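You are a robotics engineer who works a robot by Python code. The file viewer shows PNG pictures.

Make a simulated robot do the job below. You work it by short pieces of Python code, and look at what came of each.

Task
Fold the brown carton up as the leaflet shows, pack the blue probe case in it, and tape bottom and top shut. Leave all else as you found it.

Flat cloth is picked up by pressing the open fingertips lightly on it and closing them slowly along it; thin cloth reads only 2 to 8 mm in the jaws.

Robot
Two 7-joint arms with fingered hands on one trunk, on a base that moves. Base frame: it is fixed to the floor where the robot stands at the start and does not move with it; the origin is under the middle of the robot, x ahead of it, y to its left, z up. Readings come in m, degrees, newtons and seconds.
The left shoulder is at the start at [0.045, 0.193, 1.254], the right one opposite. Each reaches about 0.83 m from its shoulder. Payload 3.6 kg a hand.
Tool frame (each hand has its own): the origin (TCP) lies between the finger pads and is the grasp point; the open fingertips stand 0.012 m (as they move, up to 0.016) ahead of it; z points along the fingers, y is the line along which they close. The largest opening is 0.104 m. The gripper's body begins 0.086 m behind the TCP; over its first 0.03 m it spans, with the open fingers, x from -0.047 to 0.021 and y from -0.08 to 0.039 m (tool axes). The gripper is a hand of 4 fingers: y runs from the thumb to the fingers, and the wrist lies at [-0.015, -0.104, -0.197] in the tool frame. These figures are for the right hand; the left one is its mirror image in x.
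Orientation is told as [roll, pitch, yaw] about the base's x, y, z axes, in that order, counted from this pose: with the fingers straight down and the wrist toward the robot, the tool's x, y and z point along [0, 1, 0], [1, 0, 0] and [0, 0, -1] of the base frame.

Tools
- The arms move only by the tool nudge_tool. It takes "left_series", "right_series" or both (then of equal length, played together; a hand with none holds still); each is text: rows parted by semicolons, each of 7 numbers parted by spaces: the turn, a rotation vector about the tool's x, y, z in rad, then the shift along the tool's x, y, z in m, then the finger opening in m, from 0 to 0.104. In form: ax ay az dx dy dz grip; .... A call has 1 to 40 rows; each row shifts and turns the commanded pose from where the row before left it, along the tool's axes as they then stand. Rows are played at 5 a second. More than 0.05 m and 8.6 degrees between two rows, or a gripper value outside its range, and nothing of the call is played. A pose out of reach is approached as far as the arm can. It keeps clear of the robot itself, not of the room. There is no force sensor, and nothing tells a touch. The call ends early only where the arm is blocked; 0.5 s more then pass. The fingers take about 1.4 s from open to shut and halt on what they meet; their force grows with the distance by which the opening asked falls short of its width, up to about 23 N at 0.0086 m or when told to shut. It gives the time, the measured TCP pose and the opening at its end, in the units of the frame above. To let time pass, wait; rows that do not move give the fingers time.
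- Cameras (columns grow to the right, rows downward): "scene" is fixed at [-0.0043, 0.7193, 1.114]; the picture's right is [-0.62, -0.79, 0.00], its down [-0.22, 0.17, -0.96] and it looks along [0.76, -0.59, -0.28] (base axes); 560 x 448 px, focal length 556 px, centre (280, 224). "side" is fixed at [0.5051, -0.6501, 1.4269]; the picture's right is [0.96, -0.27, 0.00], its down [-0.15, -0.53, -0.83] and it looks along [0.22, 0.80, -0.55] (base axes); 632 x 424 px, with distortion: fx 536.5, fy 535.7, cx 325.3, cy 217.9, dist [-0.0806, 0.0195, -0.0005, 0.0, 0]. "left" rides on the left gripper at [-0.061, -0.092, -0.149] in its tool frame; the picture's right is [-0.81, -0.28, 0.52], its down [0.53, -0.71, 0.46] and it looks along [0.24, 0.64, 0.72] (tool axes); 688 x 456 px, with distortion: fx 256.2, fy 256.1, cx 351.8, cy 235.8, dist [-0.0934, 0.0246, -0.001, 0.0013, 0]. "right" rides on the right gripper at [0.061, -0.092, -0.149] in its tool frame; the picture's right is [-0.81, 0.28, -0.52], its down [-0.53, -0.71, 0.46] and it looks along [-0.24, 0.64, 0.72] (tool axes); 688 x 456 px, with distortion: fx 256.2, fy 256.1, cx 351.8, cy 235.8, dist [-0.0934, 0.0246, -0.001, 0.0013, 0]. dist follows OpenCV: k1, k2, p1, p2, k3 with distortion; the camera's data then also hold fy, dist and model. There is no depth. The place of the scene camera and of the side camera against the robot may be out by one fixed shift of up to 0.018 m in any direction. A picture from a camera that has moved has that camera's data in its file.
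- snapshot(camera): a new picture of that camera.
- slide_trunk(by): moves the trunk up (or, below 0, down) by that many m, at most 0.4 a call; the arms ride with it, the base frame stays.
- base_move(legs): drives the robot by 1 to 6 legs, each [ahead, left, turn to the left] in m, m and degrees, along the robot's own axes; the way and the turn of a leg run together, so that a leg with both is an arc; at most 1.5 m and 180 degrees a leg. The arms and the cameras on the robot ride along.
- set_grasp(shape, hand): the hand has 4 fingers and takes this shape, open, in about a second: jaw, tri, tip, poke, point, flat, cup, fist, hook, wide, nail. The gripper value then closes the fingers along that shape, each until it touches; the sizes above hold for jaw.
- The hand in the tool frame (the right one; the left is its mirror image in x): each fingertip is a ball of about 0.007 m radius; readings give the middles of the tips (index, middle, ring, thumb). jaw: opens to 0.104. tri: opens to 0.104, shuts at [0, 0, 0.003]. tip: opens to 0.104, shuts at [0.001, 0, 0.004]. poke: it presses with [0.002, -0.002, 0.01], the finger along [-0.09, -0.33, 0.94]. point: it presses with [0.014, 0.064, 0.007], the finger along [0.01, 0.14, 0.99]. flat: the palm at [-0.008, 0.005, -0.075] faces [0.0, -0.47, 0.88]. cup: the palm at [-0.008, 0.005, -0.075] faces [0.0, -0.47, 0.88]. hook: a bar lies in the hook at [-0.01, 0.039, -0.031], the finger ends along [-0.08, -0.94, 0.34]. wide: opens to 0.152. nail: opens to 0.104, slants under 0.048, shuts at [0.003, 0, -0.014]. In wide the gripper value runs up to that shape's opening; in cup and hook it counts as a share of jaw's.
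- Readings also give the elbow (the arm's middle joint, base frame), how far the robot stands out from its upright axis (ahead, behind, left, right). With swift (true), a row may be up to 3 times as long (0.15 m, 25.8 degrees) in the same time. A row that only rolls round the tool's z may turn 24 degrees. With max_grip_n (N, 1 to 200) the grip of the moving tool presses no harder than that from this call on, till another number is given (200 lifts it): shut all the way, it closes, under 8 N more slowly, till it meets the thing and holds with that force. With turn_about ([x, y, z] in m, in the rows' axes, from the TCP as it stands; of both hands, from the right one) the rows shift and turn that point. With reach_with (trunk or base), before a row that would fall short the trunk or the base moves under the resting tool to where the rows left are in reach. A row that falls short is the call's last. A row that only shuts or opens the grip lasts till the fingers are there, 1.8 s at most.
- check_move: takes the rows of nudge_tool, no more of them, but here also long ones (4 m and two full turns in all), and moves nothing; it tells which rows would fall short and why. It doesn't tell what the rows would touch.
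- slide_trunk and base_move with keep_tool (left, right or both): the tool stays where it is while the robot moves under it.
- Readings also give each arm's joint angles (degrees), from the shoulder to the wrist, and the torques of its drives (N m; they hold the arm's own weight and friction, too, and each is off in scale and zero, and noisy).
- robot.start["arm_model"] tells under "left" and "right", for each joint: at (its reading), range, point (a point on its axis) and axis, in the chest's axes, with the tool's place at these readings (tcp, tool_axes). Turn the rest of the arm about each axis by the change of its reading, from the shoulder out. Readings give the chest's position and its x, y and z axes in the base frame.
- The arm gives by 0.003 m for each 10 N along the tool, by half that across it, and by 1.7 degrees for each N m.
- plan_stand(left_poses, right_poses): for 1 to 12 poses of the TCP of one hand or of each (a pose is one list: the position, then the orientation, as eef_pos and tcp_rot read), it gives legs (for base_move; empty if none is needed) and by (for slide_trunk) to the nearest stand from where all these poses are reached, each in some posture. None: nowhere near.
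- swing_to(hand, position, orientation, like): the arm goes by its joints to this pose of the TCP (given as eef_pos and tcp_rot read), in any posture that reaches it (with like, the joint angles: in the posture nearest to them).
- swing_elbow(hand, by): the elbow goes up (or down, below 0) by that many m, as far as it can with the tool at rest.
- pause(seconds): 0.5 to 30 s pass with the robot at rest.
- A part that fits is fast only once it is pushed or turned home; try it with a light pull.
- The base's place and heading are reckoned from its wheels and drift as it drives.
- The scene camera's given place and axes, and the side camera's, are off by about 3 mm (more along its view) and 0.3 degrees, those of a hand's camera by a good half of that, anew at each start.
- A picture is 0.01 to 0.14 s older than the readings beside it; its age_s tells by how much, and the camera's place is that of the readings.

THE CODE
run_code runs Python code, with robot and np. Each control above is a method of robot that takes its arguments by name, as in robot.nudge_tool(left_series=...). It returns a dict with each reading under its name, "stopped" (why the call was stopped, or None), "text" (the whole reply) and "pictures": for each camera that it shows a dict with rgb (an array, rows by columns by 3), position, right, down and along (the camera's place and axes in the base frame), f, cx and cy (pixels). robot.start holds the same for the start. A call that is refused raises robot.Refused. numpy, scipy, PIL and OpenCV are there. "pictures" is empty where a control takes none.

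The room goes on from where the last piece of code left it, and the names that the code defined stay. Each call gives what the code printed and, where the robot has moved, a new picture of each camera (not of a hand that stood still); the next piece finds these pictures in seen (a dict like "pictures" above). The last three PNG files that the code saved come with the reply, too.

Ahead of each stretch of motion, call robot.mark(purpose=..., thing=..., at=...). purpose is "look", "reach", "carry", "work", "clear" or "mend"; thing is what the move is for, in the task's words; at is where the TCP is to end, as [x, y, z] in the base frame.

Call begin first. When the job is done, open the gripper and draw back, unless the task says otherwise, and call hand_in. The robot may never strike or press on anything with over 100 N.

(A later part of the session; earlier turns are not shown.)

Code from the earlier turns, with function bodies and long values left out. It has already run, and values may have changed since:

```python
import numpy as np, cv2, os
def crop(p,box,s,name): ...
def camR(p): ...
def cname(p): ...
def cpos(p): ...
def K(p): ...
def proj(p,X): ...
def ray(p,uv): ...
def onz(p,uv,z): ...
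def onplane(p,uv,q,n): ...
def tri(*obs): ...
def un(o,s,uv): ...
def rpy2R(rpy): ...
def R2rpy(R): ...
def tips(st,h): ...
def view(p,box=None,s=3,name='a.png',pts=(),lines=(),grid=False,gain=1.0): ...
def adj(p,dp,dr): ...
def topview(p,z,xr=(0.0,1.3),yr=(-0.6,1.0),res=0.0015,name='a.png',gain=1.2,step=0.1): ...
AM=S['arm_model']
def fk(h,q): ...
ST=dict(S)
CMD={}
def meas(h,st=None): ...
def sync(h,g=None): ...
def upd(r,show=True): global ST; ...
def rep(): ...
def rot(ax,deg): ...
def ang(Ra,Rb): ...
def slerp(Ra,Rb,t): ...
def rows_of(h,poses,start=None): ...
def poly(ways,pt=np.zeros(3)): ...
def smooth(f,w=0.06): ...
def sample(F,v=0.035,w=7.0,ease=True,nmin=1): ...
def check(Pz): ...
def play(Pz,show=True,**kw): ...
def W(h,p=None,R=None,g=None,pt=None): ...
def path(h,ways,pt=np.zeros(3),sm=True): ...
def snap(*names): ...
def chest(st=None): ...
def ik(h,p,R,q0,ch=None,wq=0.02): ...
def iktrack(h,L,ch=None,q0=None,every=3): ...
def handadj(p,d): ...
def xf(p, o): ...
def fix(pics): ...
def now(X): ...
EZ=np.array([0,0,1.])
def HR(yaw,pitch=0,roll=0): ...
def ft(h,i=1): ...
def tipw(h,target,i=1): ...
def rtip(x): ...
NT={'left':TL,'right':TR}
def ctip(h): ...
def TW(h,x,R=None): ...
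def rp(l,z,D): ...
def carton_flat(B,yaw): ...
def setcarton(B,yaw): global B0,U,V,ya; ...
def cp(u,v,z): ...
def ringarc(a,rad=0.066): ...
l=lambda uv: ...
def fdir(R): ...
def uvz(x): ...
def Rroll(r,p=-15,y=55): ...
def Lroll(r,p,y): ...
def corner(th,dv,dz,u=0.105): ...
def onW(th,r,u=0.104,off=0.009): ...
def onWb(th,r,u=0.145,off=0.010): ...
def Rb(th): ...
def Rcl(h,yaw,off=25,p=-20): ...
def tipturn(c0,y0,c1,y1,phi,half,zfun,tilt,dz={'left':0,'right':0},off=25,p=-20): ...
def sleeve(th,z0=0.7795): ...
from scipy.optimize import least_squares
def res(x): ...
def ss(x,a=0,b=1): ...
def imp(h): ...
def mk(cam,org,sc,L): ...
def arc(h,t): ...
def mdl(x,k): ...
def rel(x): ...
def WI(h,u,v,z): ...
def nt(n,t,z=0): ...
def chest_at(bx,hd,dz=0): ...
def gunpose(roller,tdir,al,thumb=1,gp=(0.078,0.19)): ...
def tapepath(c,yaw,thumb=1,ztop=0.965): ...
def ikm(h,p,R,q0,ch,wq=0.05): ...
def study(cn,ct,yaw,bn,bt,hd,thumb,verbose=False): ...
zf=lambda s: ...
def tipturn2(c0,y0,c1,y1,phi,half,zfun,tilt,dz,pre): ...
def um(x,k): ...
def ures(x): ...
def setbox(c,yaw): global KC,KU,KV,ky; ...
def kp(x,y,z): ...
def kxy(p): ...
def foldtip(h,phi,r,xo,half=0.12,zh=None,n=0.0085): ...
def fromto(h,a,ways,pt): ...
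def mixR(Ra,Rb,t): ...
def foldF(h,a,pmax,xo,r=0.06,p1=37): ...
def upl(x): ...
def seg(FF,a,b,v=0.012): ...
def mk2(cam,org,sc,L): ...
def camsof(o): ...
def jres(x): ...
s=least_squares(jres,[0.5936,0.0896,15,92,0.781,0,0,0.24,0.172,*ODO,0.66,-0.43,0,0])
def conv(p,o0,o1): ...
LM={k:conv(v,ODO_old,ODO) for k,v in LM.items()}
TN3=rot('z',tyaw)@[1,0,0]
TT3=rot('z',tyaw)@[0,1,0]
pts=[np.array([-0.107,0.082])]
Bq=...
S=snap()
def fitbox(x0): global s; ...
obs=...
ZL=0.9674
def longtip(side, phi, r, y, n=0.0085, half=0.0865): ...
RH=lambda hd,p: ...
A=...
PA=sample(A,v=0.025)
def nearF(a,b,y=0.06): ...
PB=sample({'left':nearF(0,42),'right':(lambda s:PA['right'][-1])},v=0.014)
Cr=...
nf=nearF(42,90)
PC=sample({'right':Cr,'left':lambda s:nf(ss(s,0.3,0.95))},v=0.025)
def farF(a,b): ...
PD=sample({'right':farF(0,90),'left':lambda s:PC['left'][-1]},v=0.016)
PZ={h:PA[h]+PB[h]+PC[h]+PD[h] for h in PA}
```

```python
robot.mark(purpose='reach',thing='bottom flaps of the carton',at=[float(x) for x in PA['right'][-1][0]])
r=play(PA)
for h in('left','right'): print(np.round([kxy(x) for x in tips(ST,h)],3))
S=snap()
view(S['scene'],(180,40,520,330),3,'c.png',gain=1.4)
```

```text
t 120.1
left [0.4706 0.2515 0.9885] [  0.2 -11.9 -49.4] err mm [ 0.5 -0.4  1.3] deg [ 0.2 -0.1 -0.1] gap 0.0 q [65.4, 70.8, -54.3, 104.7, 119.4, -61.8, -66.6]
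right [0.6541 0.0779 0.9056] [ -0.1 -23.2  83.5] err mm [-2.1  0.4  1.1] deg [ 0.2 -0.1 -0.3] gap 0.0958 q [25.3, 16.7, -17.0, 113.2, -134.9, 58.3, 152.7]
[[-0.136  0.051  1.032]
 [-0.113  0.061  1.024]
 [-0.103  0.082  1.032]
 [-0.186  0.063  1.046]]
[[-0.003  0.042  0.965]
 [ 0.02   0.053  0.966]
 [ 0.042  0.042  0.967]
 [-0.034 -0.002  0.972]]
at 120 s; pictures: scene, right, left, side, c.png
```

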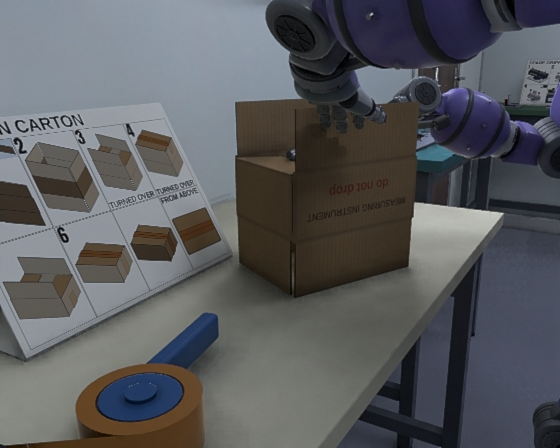

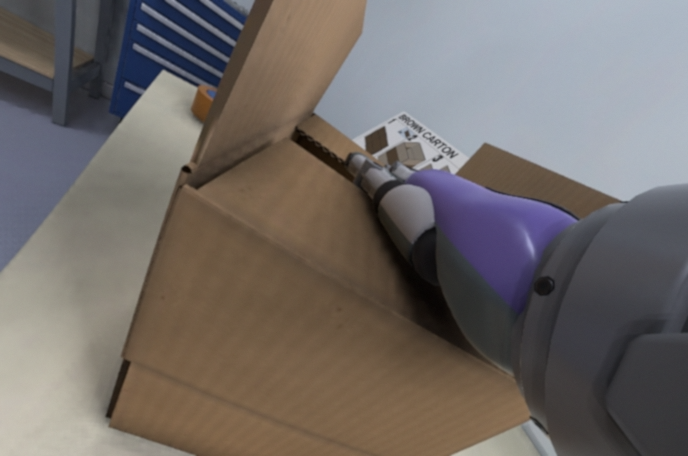

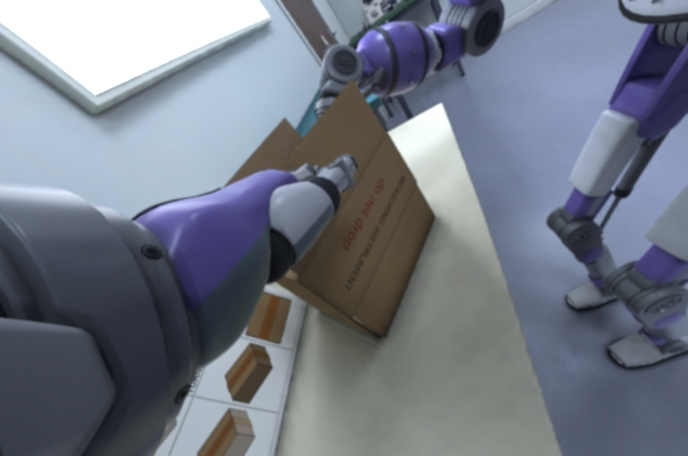

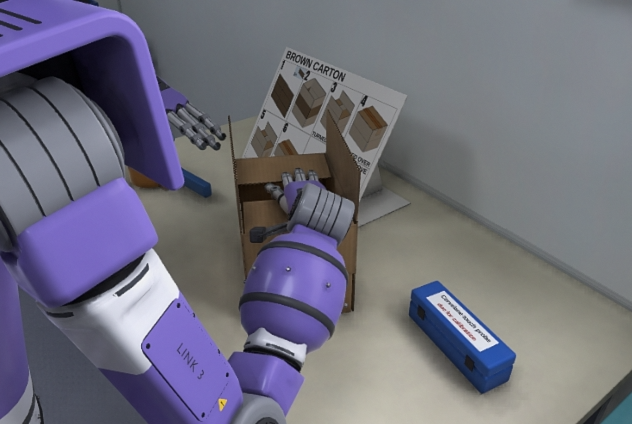

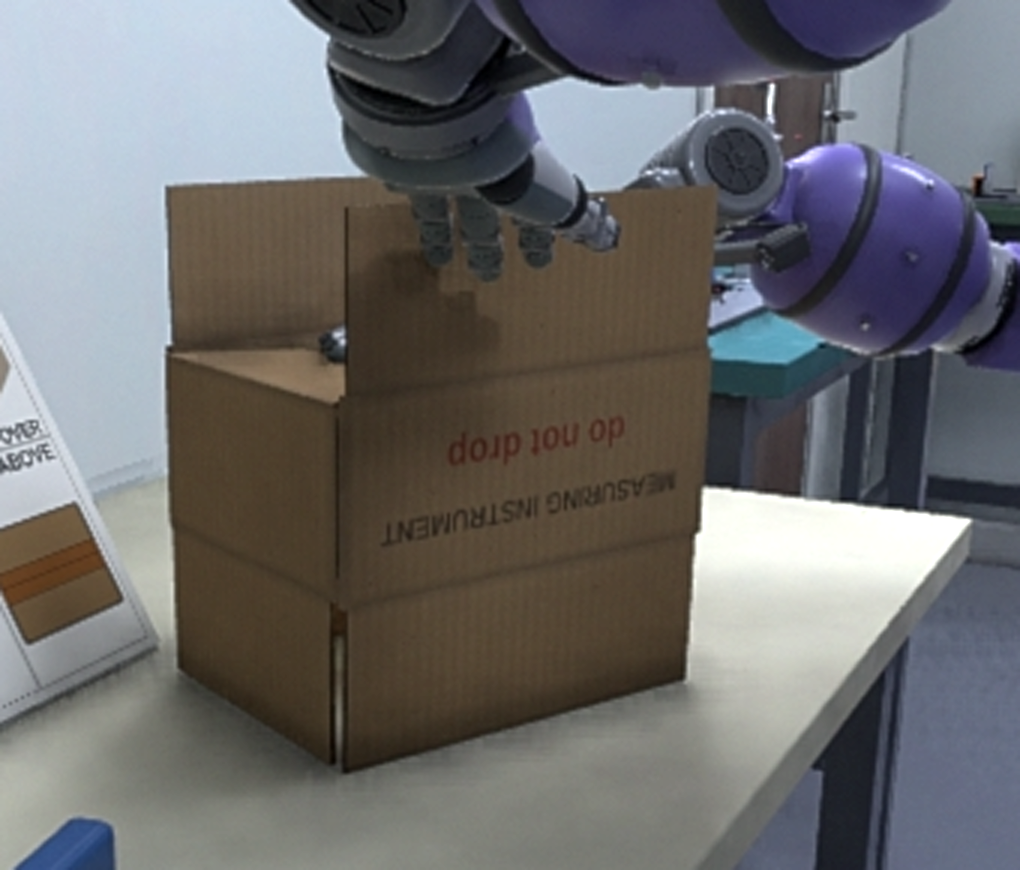

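```python
robot.mark(purpose='work',thing='near long bottom flap',at=[float(x) for x in PC['left'][-1][0]])
r=play({'left':PB['left']})
S=snap()
view(S['scene'],(180,40,520,330),3,'c.png',gain=1.4)
```

```text
t 121.6
left [0.5247 0.2506 0.9891] [ -0.1  -7.6 -49.5] err mm [-0.4  0.7  1. ] deg [-0.3 -0.1 -0.3] gap 0.0 q [73.0, 59.4, -56.8, 98.1, 109.4, -66.8, -57.7]
right [0.6544 0.0777 0.9055] [  0.2 -23.1  83.4] err mm [-1.8  0.2  1. ] deg [ 0.1  0.2 -0.3] gap 0.0958 q [25.3, 16.7, -16.9, 113.2, -134.9, 58.4, 152.9]
at 122 s; pictures: scene, left, side, c.png
```

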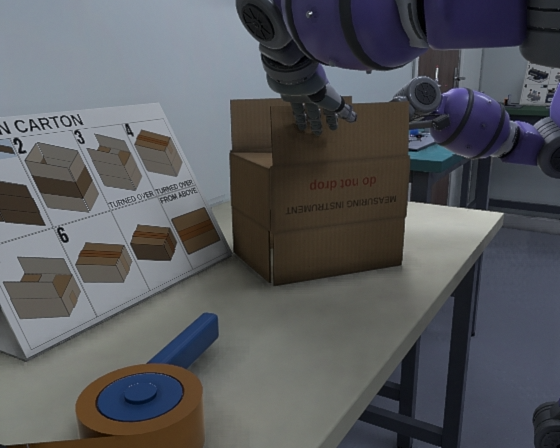

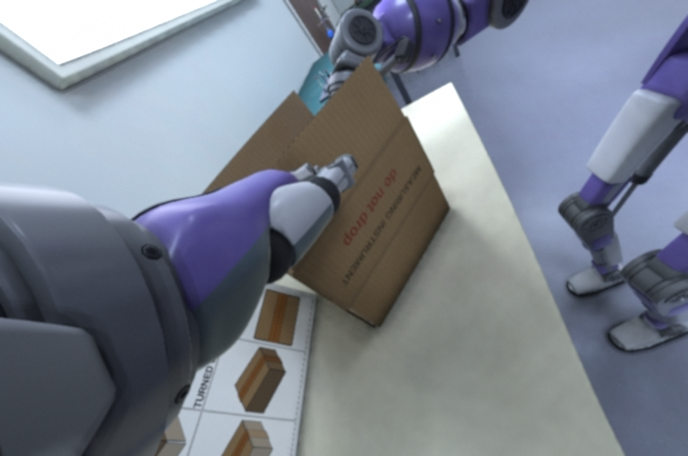

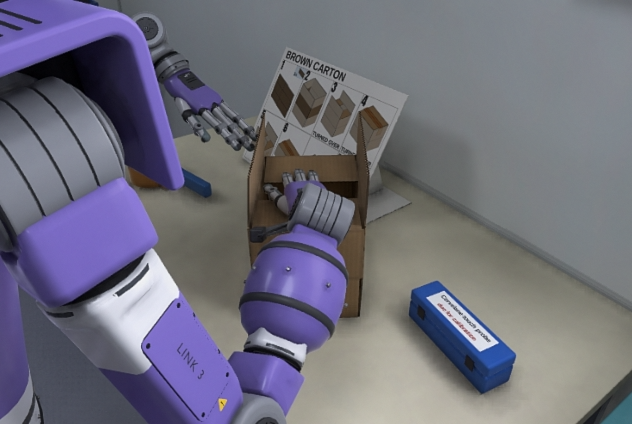

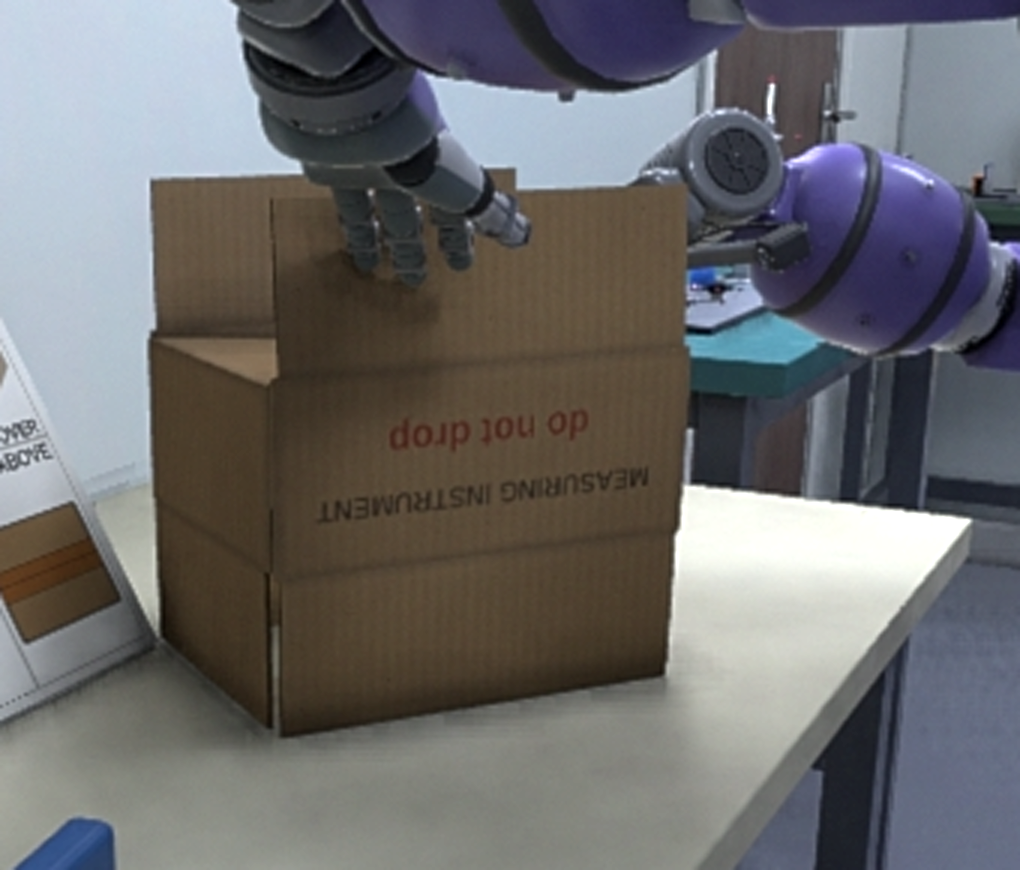

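```python
S=snap()
view(S['left'],(200,40,580,360),3,'a.png',gain=1.2)
view(S['right'],(60,0,688,456),2,'b.png',gain=1.2)
view(S['side'],(220,90,420,330),4,'c.png',gain=1.3)
```

```text
at 122 s; pictures: a.png, b.png, c.png
```

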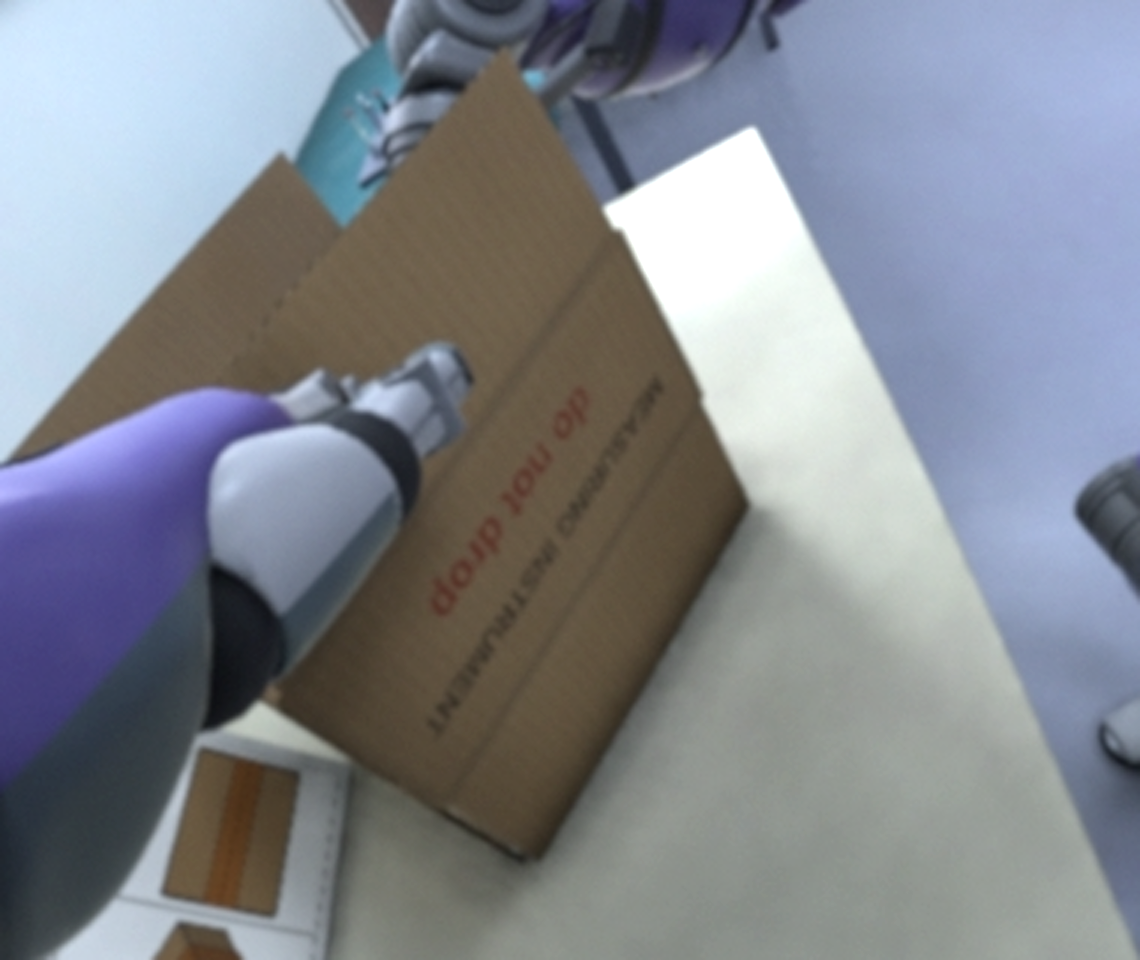

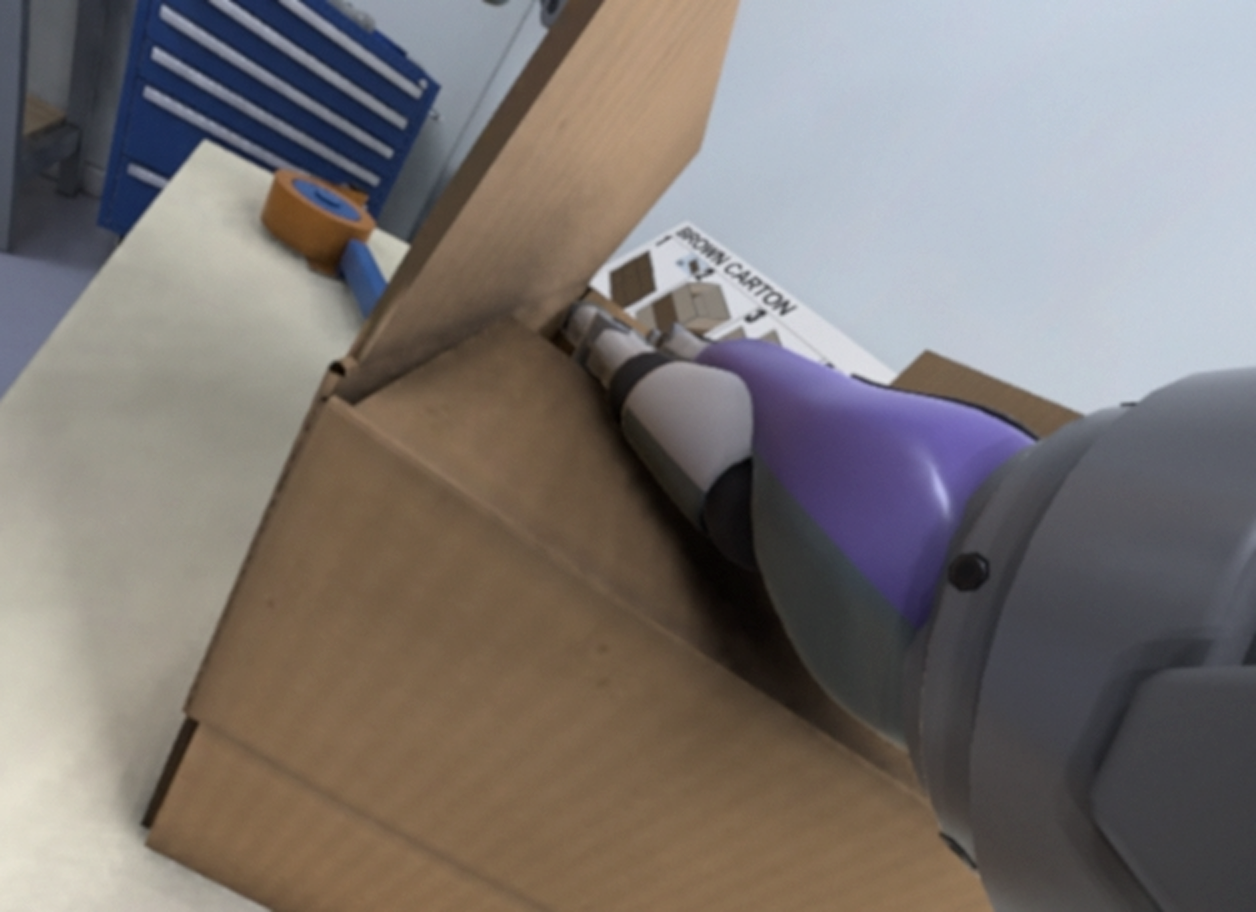

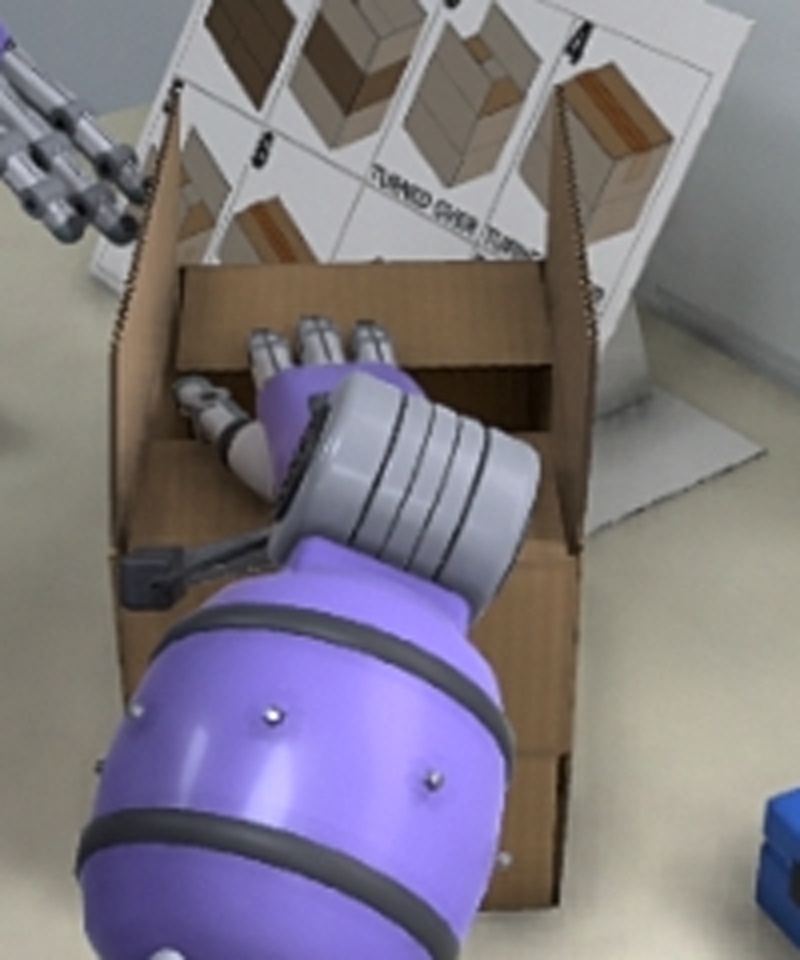

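```python
obs=mk('left',(200,40),3,[((749,505),(1,0,0)),((535,860),(0,0,0)),((622,231),(1,0,0.186)),((702,400),(1,0,0.086))])+\
mk('right',(60,0),2,[((335,372),(1,0,0.186)),((143,826),(1,0,0)),((186,712),(1,0,0.086))])+\
mk('scene',(180,40),3,[((150,333),(0,1,0.186)),((161,637),(0,1,0)),((277,736),(0,0,0)),((668,674),(1,0,0)),((689,348),(1,0,0.186)),((273,381),(0,0,0.186)),((151,180),(0,1,0.271))])+\
mk('side',(220,90),4,[((110,552),(1,0,0.186)),((582,548),(1,1,0.186)),((560,906),(1,1,0))])
bx=fitbox([0.68,0.12,-10,90,0.781,0,0,0.238,0.172]);print(KC@TN3,KC@TT3)
for h in('left','right'): print(np.round([kxy(x) for x in tips(ST,h)],3))
print('near flap top corners',kxy(tri((S['scene'],un((180,40),3,(272,199))),(S['side'],un((220,90),4,(177,88))))),kxy(tri((S['scene'],un((180,40),3,(686,185))),(S['side'],un((220,90),4,(115,345))),(S['left'],un((200,40),3,(505,47))))))
print('leaflet corner',kxy(LM['lfR']),kxy(onz(S['scene'],(232,255.5),0.7795)))
```

```text
[  0.6828   0.109  -14.8525  93.1037   0.7819   0.5578  -0.0031   0.237    0.1741] [[0.7, -0.3], [-1.1, 1.4], [-0.7, 0.9], [-0.4, -0.5], [0.2, 0.1], [-2.5, 3.1], [2.4, -2.7], [0.9, -1.0], [-0.9, -0.2], [-0.0, -0.2], [-0.5, 1.4], [0.1, 1.3], [1.6, -1.0], [-0.4, -0.3], [-0.5, 1.8], [-0.9, 0.1], [-0.2, 0.5]]
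0.669071862656165 -0.17467550945486182
[[-0.12   0.034  1.026]
 [-0.101  0.049  1.017]
 [-0.094  0.07   1.025]
 [-0.171  0.036  1.043]]
[[-0.043  0.039  0.965]
 [-0.022  0.053  0.965]
 [ 0.002  0.047  0.966]
 [-0.067 -0.012  0.97 ]]
Traceback (most recent call last):
  File "code107", line 7, in <module>
    print('near flap top corners',kxy(tri((S['scene'],un((180,40),3,(272,199))),(S['side'],un((220,90),4,(177,88))))),kxy(tri((S['scene'],un((180,40),3,(686,185))),(S['side'],un((220,90),4,(115,345))),(S['left'],un((200,40),3,(505,47))))))
                                  ~~~^^^^^^^^^^^^^^^^^^^^^^^^^^^^^^^^^^^^^^^^^^^^^^^^^^^^^^^^^^^^^^^^^^^^^^^^^^^^^^^^
  File "code90", line 5, in kxy
    def kxy(p): d=np.array(p)-KC;return np.array([d@KU,d@KV,d[2]])
                  ~~~~~~~~^^^
ValueError: setting an array element with a sequence. The requested array has an inhomogeneous shape after 1 dimensions. The detected shape was (2,) + inhomogeneous part.
at 122 s; pictures: none, as the robot has not moved
```

```python
T3=lambda *a:tri(*a)[0]
print('near flap top corners',kxy(T3((S['scene'],un((180,40),3,(272,199))),(S['side'],un((220,90),4,(177,88))))),kxy(T3((S['scene'],un((180,40),3,(686,185))),(S['side'],un((220,90),4,(115,345))),(S['left'],un((200,40),3,(505,47))))))
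print('leaflet corner',kxy(LM['lfR']),kxy(onz(S['scene'],(232,255.5),0.7795)),kxy(onz(S['left'],un((200,40),3,(355,766)),0.7795)))
print(ST['left_fingertips'],ST['right_fingertips'])
```

```text
near flap top corners [-0.0818  0.1136  1.0537] [-0.0791 -0.1212  1.0543]
leaflet corner [0.0639 0.1277 0.78  ] [0.0797 0.1283 0.7795] [0.0712 0.1292 0.7795]
[[-0.0119, 0.096, -0.0241], [0.011, 0.1028, -0.0146], [0.0325, 0.0973, -0.0236], [-0.0393, 0.0556, -0.0471]] [[0.0123, 0.0961, -0.0239], [-0.0103, 0.1065, -0.0193], [-0.0331, 0.098, -0.0244], [0.0438, 0.055, -0.0469]]
at 122 s; pictures: none, as the robot has not moved
```

```python
a=tri((S['right'],un((60,0),2,(512,315))),(S['side'],un((220,90),4,(150,441))));print('right short tip',kxy(a[0]),a[1])
a=tri((S['right'],un((60,0),2,(350,404))),(S['side'],un((220,90),4,(125,556))));print('right short hinge',kxy(a[0]),a[1])
a=tri((S['right'],un((60,0),2,(337,368))),(S['side'],un((220,90),4,(111,550))),(S['left'],un((200,40),3,(618,231))));print('long hinge',kxy(a[0]),a[1])
Ls=[[kp(-0.085,-0.118,ZL),kp(-0.085,0.118,ZL)],[kp(-0.082,-0.118,ZL-0.004),kp(-0.082,-0.035,ZL-0.004)]]
view(S['right'],(190,100,400,240),5,'a.png',gain=1.3,lines=Ls)
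view(S['right'],(190,100,400,240),5,'b.png',gain=1.3)
```

```text
right short tip [-0.0834 -0.0398  0.9656] [array([3.1, 1.9]), array([-1.3,  0.2])]
right short hinge [-0.0797 -0.1308  0.9709] [array([ 5.5, -5.3]), array([-0.2,  1.3])]
long hinge [-0.0865 -0.1232  0.9686] [array([ 3.9, -2.6]), array([-0.5,  1.1]), array([-0.4, -0. ])]
at 122 s; pictures: a.png, b.png
```

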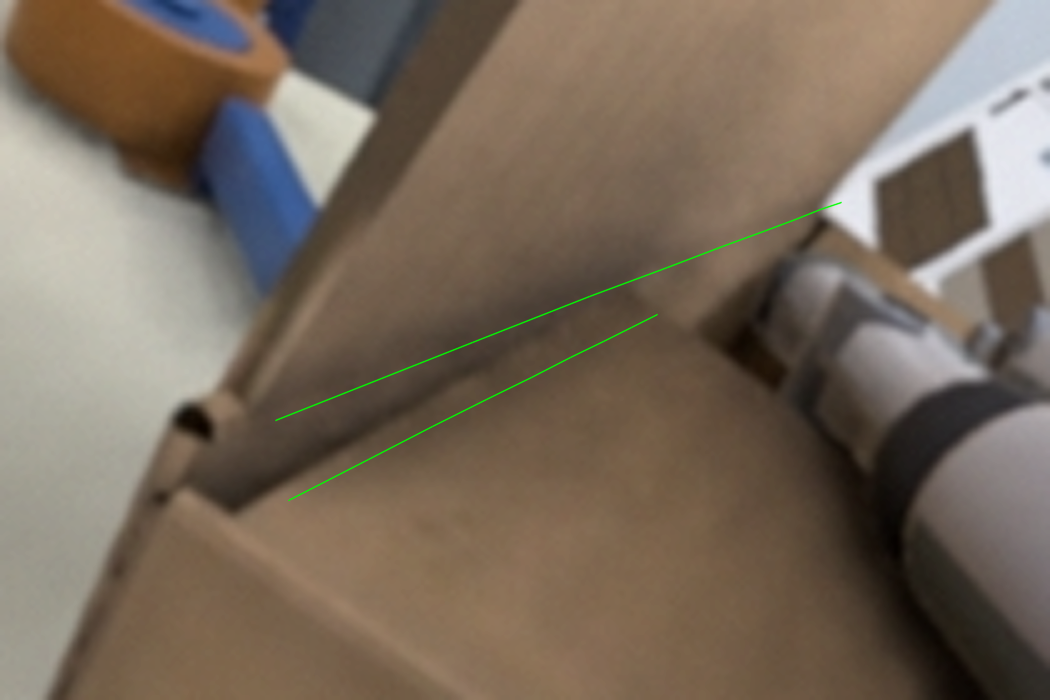

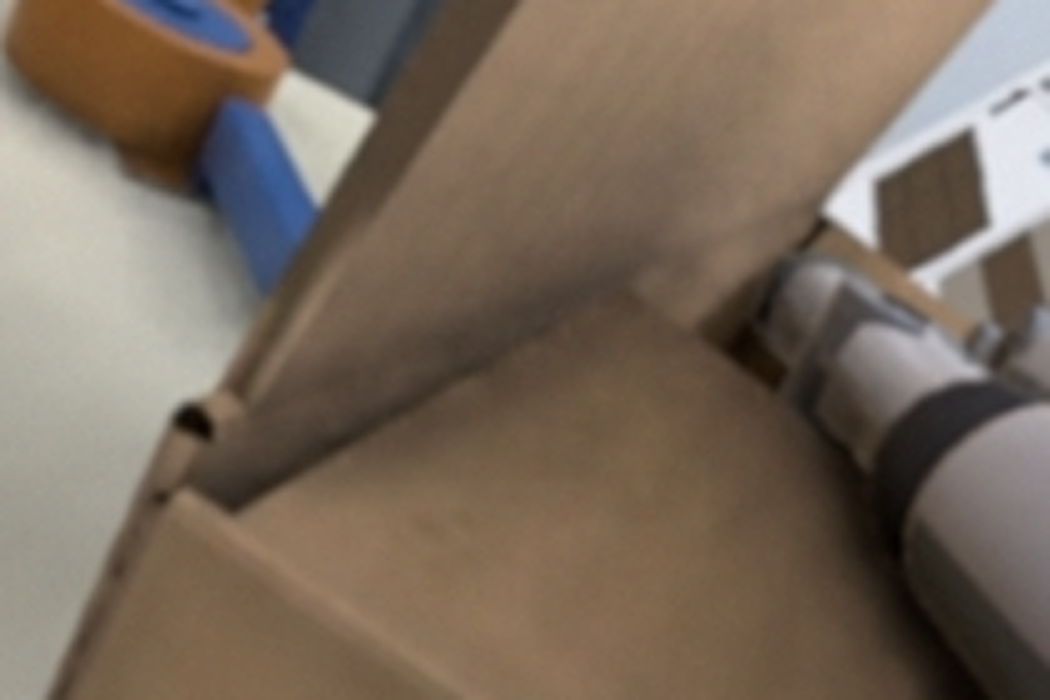

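```python
pull=rot('z',186)@np.array([0.080,0,0])
tR=ctip('right');tL=ctip('left')
kyn=ky+4
A={'right':path('right',[TW('right',tR+pull+EZ*0.001,rot('z',3)@CMD['right'][1])],pt=NT['right'])}
c_new=KC+pull*(0.068/0.08);Un=rot('z',kyn)@[1,0,0];Vn=rot('z',kyn)@[0,1,0]
pl=c_new+Un*(-0.112)+Vn*(-0.025)+EZ*1.03
A['left']=path('left',[TW('left',tL+pull*0.55-KU*0.012-KV*0.02+EZ*0.005,HR(kyn-40,-10)),TW('left',pl,HR(kyn-42,-12))],pt=NT['left'])
PA=sample(A,v=0.018)
for (p,R,g),(p2,R2,g2) in zip(PA['left'],PA['right']):
    print(np.round(kxy(p+R@np.array(ST['left_fingertips'][2])),3),np.round(kxy(p2+R2@np.array(ST['right_fingertips'][3])),3))
check(PA);iktrack('left',PA['left']);iktrack('right',PA['right'])
```

```text
[-0.1    0.065  1.025] [-0.07  -0.014  0.969]
[-0.114  0.056  1.026] [-0.08  -0.018  0.969]
[-0.128  0.046  1.027] [-0.089 -0.022  0.97 ]
[-0.139  0.035  1.028] [-0.099 -0.026  0.97 ]
[-0.149  0.021  1.029] [-0.108 -0.03   0.97 ]
[-0.155  0.005  1.03 ] [-0.116 -0.034  0.97 ]
[-0.16  -0.01   1.031] [-0.125 -0.037  0.97 ]
[-0.165 -0.026  1.033] [-0.133 -0.041  0.97 ]
[-0.167 -0.034  1.033] [-0.137 -0.043  0.97 ]
9 rows; check: every row is in reach
left fingertips at the last pose, as now bent (base frame): [[0.476, 0.093, 1.034], [0.499, 0.1, 1.026], [0.513, 0.119, 1.034], [0.427, 0.111, 1.048]]
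right fingertips at the last pose, as now bent (base frame): [[0.573, 0.148, 0.965], [0.595, 0.158, 0.965], [0.618, 0.148, 0.966], [0.538, 0.104, 0.971]]
left 0 [ 72.  61. -57. 100. 110. -66. -57.] err 0.0 elbow [0.16 0.32 1.16] wrist [0.44 0.36 1.17]
left 3 [ 67.  69. -55. 109. 114. -61. -61.] err 0.0 elbow [0.11 0.32 1.18] wrist [0.4  0.34 1.17]
left 6 [ 63.  75. -56. 119. 116. -55. -61.] err 0.0 elbow [0.08 0.31 1.19] wrist [0.37 0.31 1.16]
left 8 [ 61.  78. -56. 124. 116. -52. -60.] err 0.0 elbow [0.07 0.31 1.2 ] wrist [0.36 0.29 1.16]
right 0 [  25.   17.  -17.  114. -135.   58.  152.] err 0.0 elbow [ 0.5  -0.33  0.96] wrist [ 0.65 -0.1   1.05]
right 3 [  21.   17.  -18.  118. -137.   59.  154.] err 0.0 elbow [ 0.48 -0.34  0.95] wrist [ 0.62 -0.1   1.05]
right 6 [  18.   16.  -20.  122. -140.   59.  155.] err 0.0 elbow [ 0.46 -0.34  0.95] wrist [ 0.6  -0.1   1.05]
right 8 [  17.   16.  -21.  124. -141.   59.  155.] err 0.0 elbow [ 0.46 -0.35  0.95] wrist [ 0.59 -0.11  1.05]
at 122 s; pictures: scene, side
```

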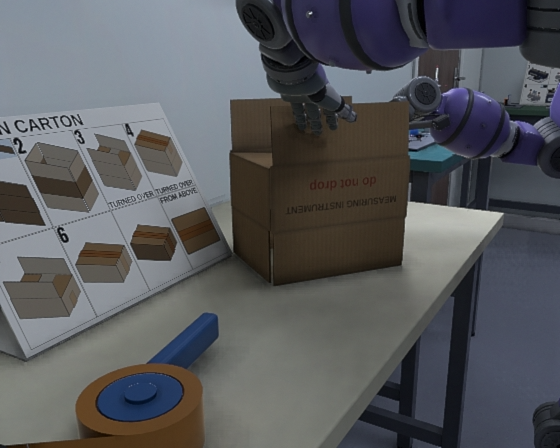

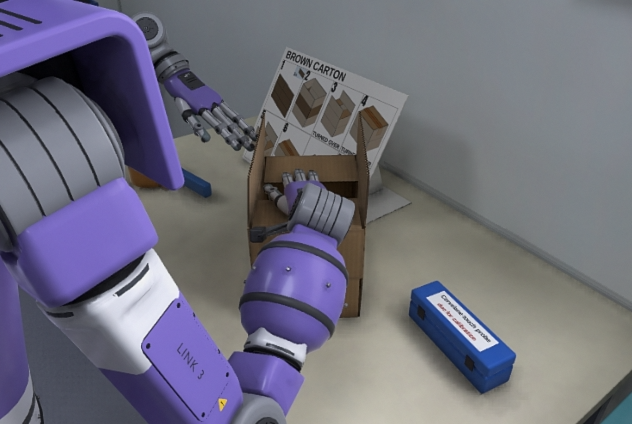

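```python
robot.mark(purpose='mend',thing='brown carton',at=[float(x) for x in PA['right'][-1][0]])
r=play(PA)
S=snap()
view(S['left'],(200,40,580,400),3,'a.png',gain=1.2)
view(S['scene'],(180,40,520,330),3,'b.png',gain=1.4)
view(S['side'],(180,90,380,330),4,'c.png',gain=1.3)
print(ST['right_fingertips'])
```

```text
t 123.9
left [0.4319 0.1703 0.9908] [ -0.2 -11.9 -52.7] err mm [ 0.  -0.9  1. ] deg [-0.   0.2  0.1] gap 0.0 q [62.2, 78.2, -57.1, 123.9, 116.5, -52.4, -60.0]
right [0.5794 0.0696 0.906 ] [  0.1 -23.3  86.5] err mm [-1.9  1.4  0.5] deg [ 0.3  0.1 -0.2] gap 0.0958 q [15.6, 12.5, -18.7, 124.0, -141.6, 61.5, 152.7]
[[0.0123, 0.0961, -0.0239], [-0.0112, 0.1069, -0.0205], [-0.0331, 0.098, -0.0244], [0.0401, 0.0569, -0.0471]]
at 124 s; pictures: scene, right, left, side, a.png, b.png, c.png
```

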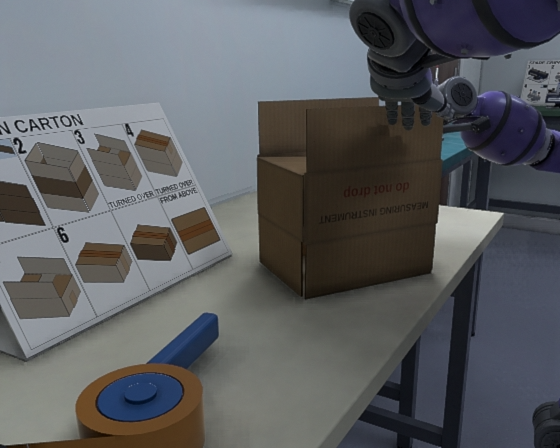

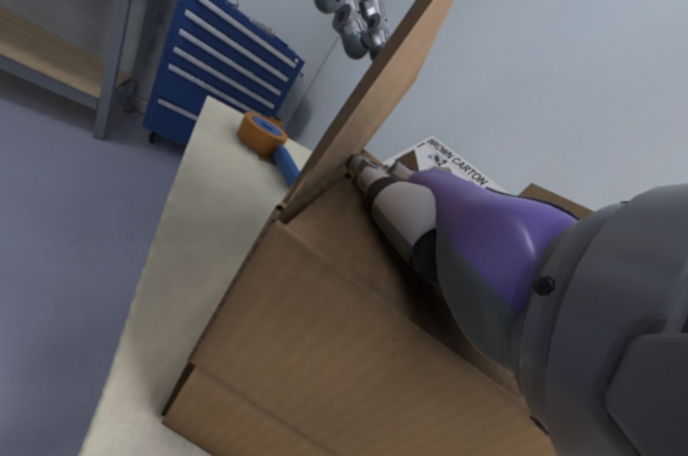

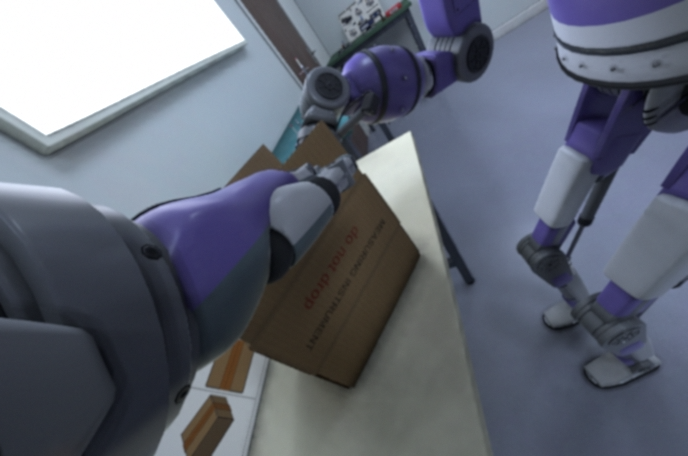

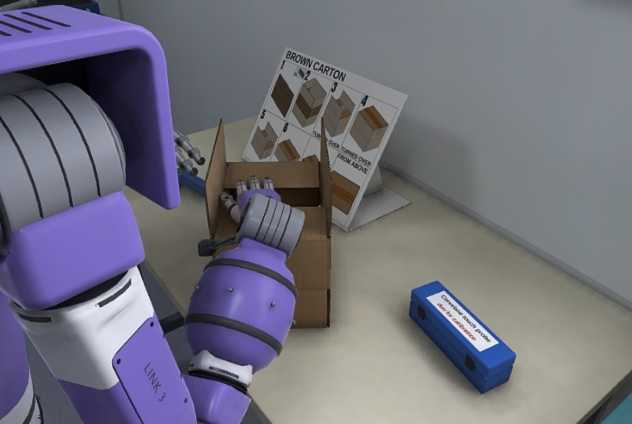

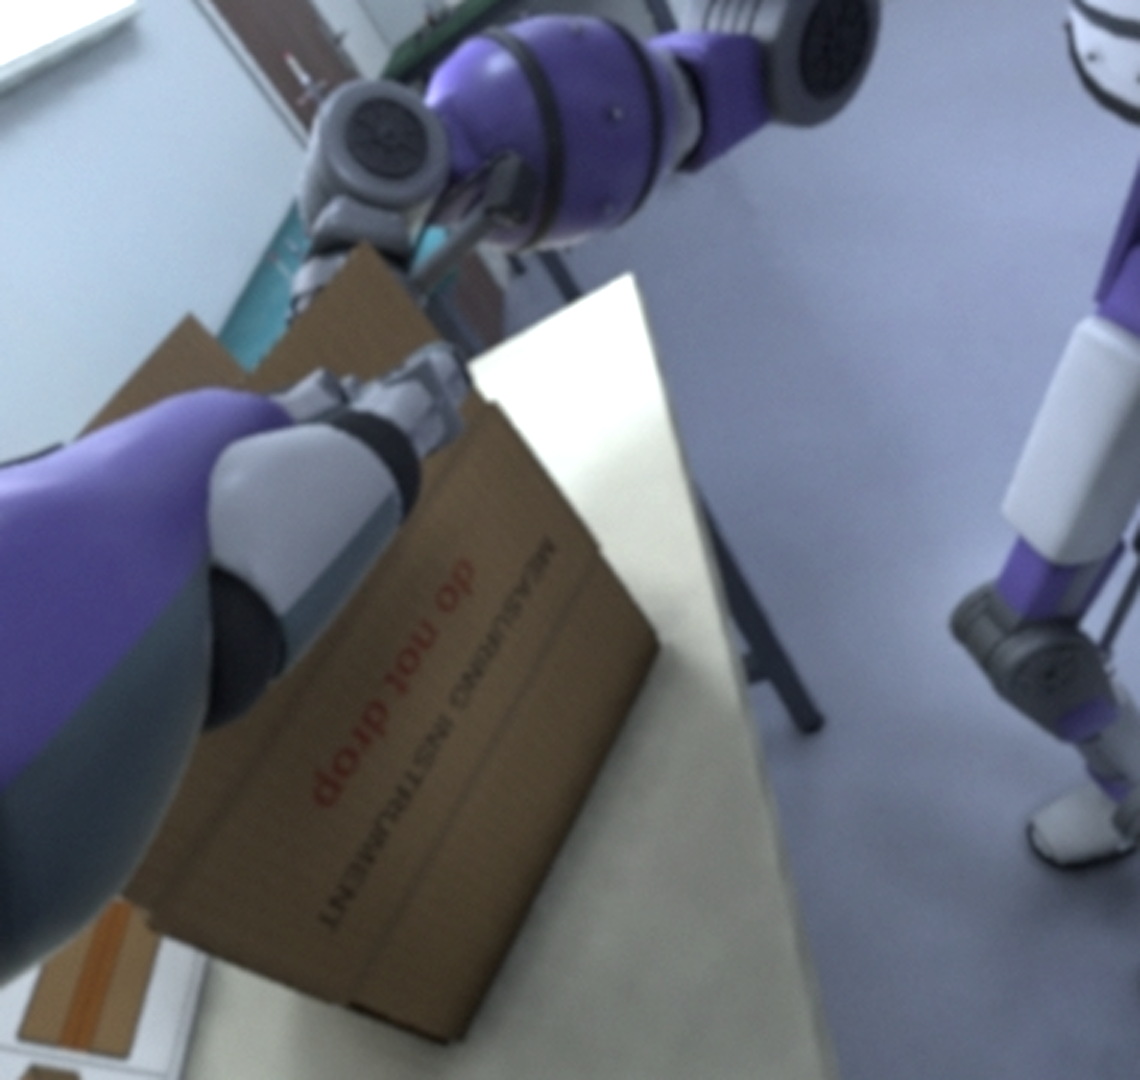

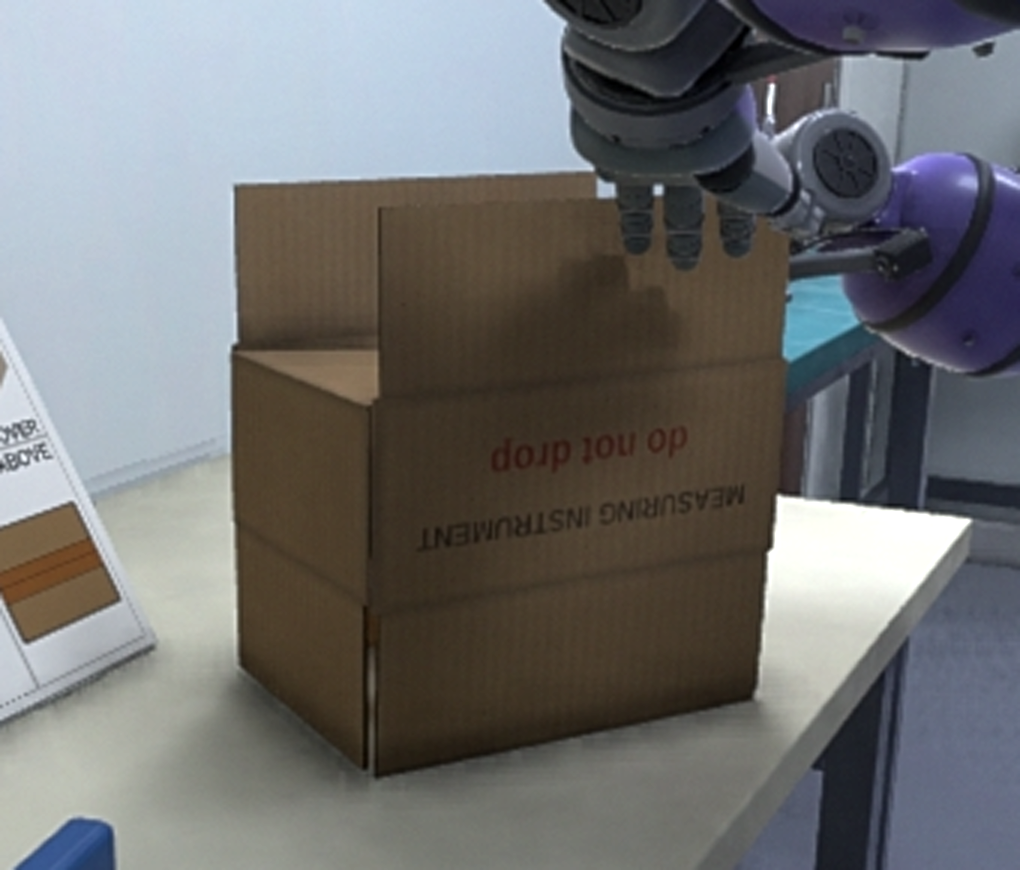

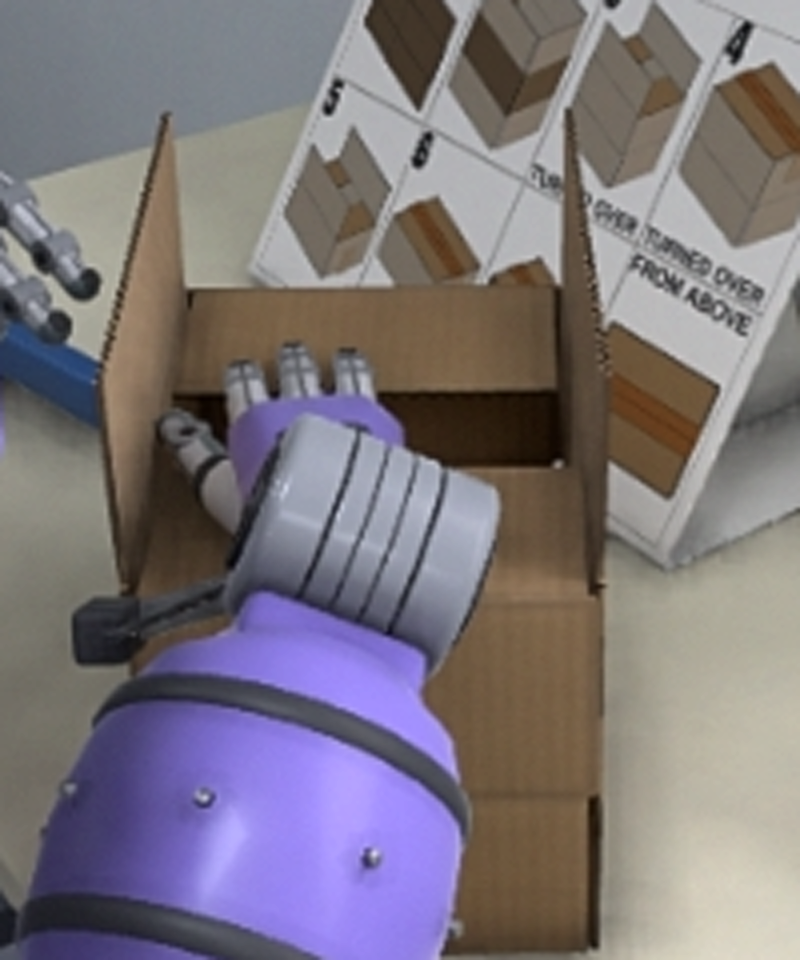

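```python
obs=mk('left',(200,40),3,[((660,647),(1,0,0)),((457,1042),(0,0,0)),((497,402),(1,0,0.186)),((601,550),(1,0,0.086))])+\
[(S['right'],(278,208),(1,0,0.186)),(S['right'],(162,415),(1,0,0))]+\
mk('scene',(180,40),3,[((232,345),(0,1,0.186)),((239,665),(0,1,0)),((373,776),(0,0,0)),((756,696),(1,0,0)),((786,359),(1,0,0.186)),((373,402),(0,0,0.186)),((234,185),(0,1,0.271))])+\
mk('side',(180,90),4,[((122,590),(1,0,0.186)),((604,587),(1,1,0.186)),((597,950),(1,1,0))])
bx=fitbox([0.62,0.11,-10,90,0.781,0,0,0.238,0.172]);print(KC@TN3,KC@TT3)
for h in('left','right'): print(np.round([kxy(x) for x in tips(ST,h)],3))
print(ST['left_joint torques'],ST['right_joint torques'])
```

```text
[  0.6198   0.1004 -11.6166  88.5799   0.7822   0.286   -0.3645   0.2364   0.1749] [[0.7, -0.3], [-1.5, 1.2], [-1.7, 1.7], [-1.8, 0.7], [1.3, -0.1], [-2.3, 1.2], [1.0, -0.6], [-0.6, -0.5], [-0.7, 0.4], [0.0, 2.2], [-0.2, 1.6], [1.5, -0.7], [-0.0, -0.2], [-1.9, 0.4], [-1.5, -0.6], [0.3, -0.0]]
0.6078413046022187 -0.15718762045913987
[[-0.139 -0.037  1.034]
 [-0.117 -0.025  1.026]
 [-0.109 -0.004  1.034]
 [-0.19  -0.028  1.048]]
[[-0.057  0.038  0.966]
 [-0.035  0.052  0.967]
 [-0.012  0.046  0.967]
 [-0.078 -0.011  0.972]]
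[6.96, 6.43, 7.13, 1.27, 0.76, 0.38, 0.08] [6.19, -1.07, -0.23, 7.83, 0.33, -0.47, -0.02]
at 124 s; pictures: none, as the robot has not moved
```

```python
ZL=0.968
RH=lambda hd,p: HR(ky+hd,p)
def nearF(a,b,y=-0.025,half=0.089,r=0.063):
    def f(s):
        ph=a+(b-a)*s;R=RH(-42,-12+8*ph/90)
        n=0.0085+0.005*np.cos(np.radians(ph))
        return longtip(-1,ph,r,y,n,half)-R@NT['left'],R,0.104
    return f
nf=nearF(0,37)
PB=sample({'left':path('left',[nf(t) for t in(0,0.33,0.66,1)],pt=NT['left'])},v=0.012)
robot.mark(purpose='work',thing='near long bottom flap',at=[float(x) for x in nearF(0,90)(1)[0]])
r=play(PB)
print(ST['left_joint torques'],ST['right_joint torques'],ST['left_fingertips'],ST['right_fingertips'])
S=snap()
view(S['scene'],(180,40,520,330),3,'b.png',gain=1.4)
view(S['side'],(180,90,380,330),4,'c.png',gain=1.3)
```

```text
t 125.6
left [0.4855 0.1647 0.9918] [  0.2  -9.5 -53.9] err mm [-0.5  1.1  0.4] deg [-0.5 -0.6 -0.3] gap 0.0 q [68.5, 65.6, -58.0, 118.4, 107.0, -58.4, -49.9]
right [0.5825 0.0687 0.9062] [  0.7 -23.4  85.7] err mm [1.2 0.5 0.7] deg [ 0.4  0.6 -0.8] gap 0.0958 q [15.6, 12.5, -18.2, 123.8, -141.3, 61.3, 153.0]
[10.52, 3.22, 7.43, 0.98, 0.36, 1.48, 0.36] [5.0, -2.26, -1.74, 8.01, 1.75, -0.03, -0.19] [[-0.0119, 0.096, -0.0241], [0.011, 0.1028, -0.0146], [0.0302, 0.0974, -0.0235], [-0.0393, 0.0556, -0.0471]] [[0.0125, 0.096, -0.0245], [-0.0105, 0.108, -0.0206], [-0.0331, 0.098, -0.0244], [0.0349, 0.0573, -0.0461]]
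at 126 s; pictures: scene, right, left, side, b.png, c.png
```

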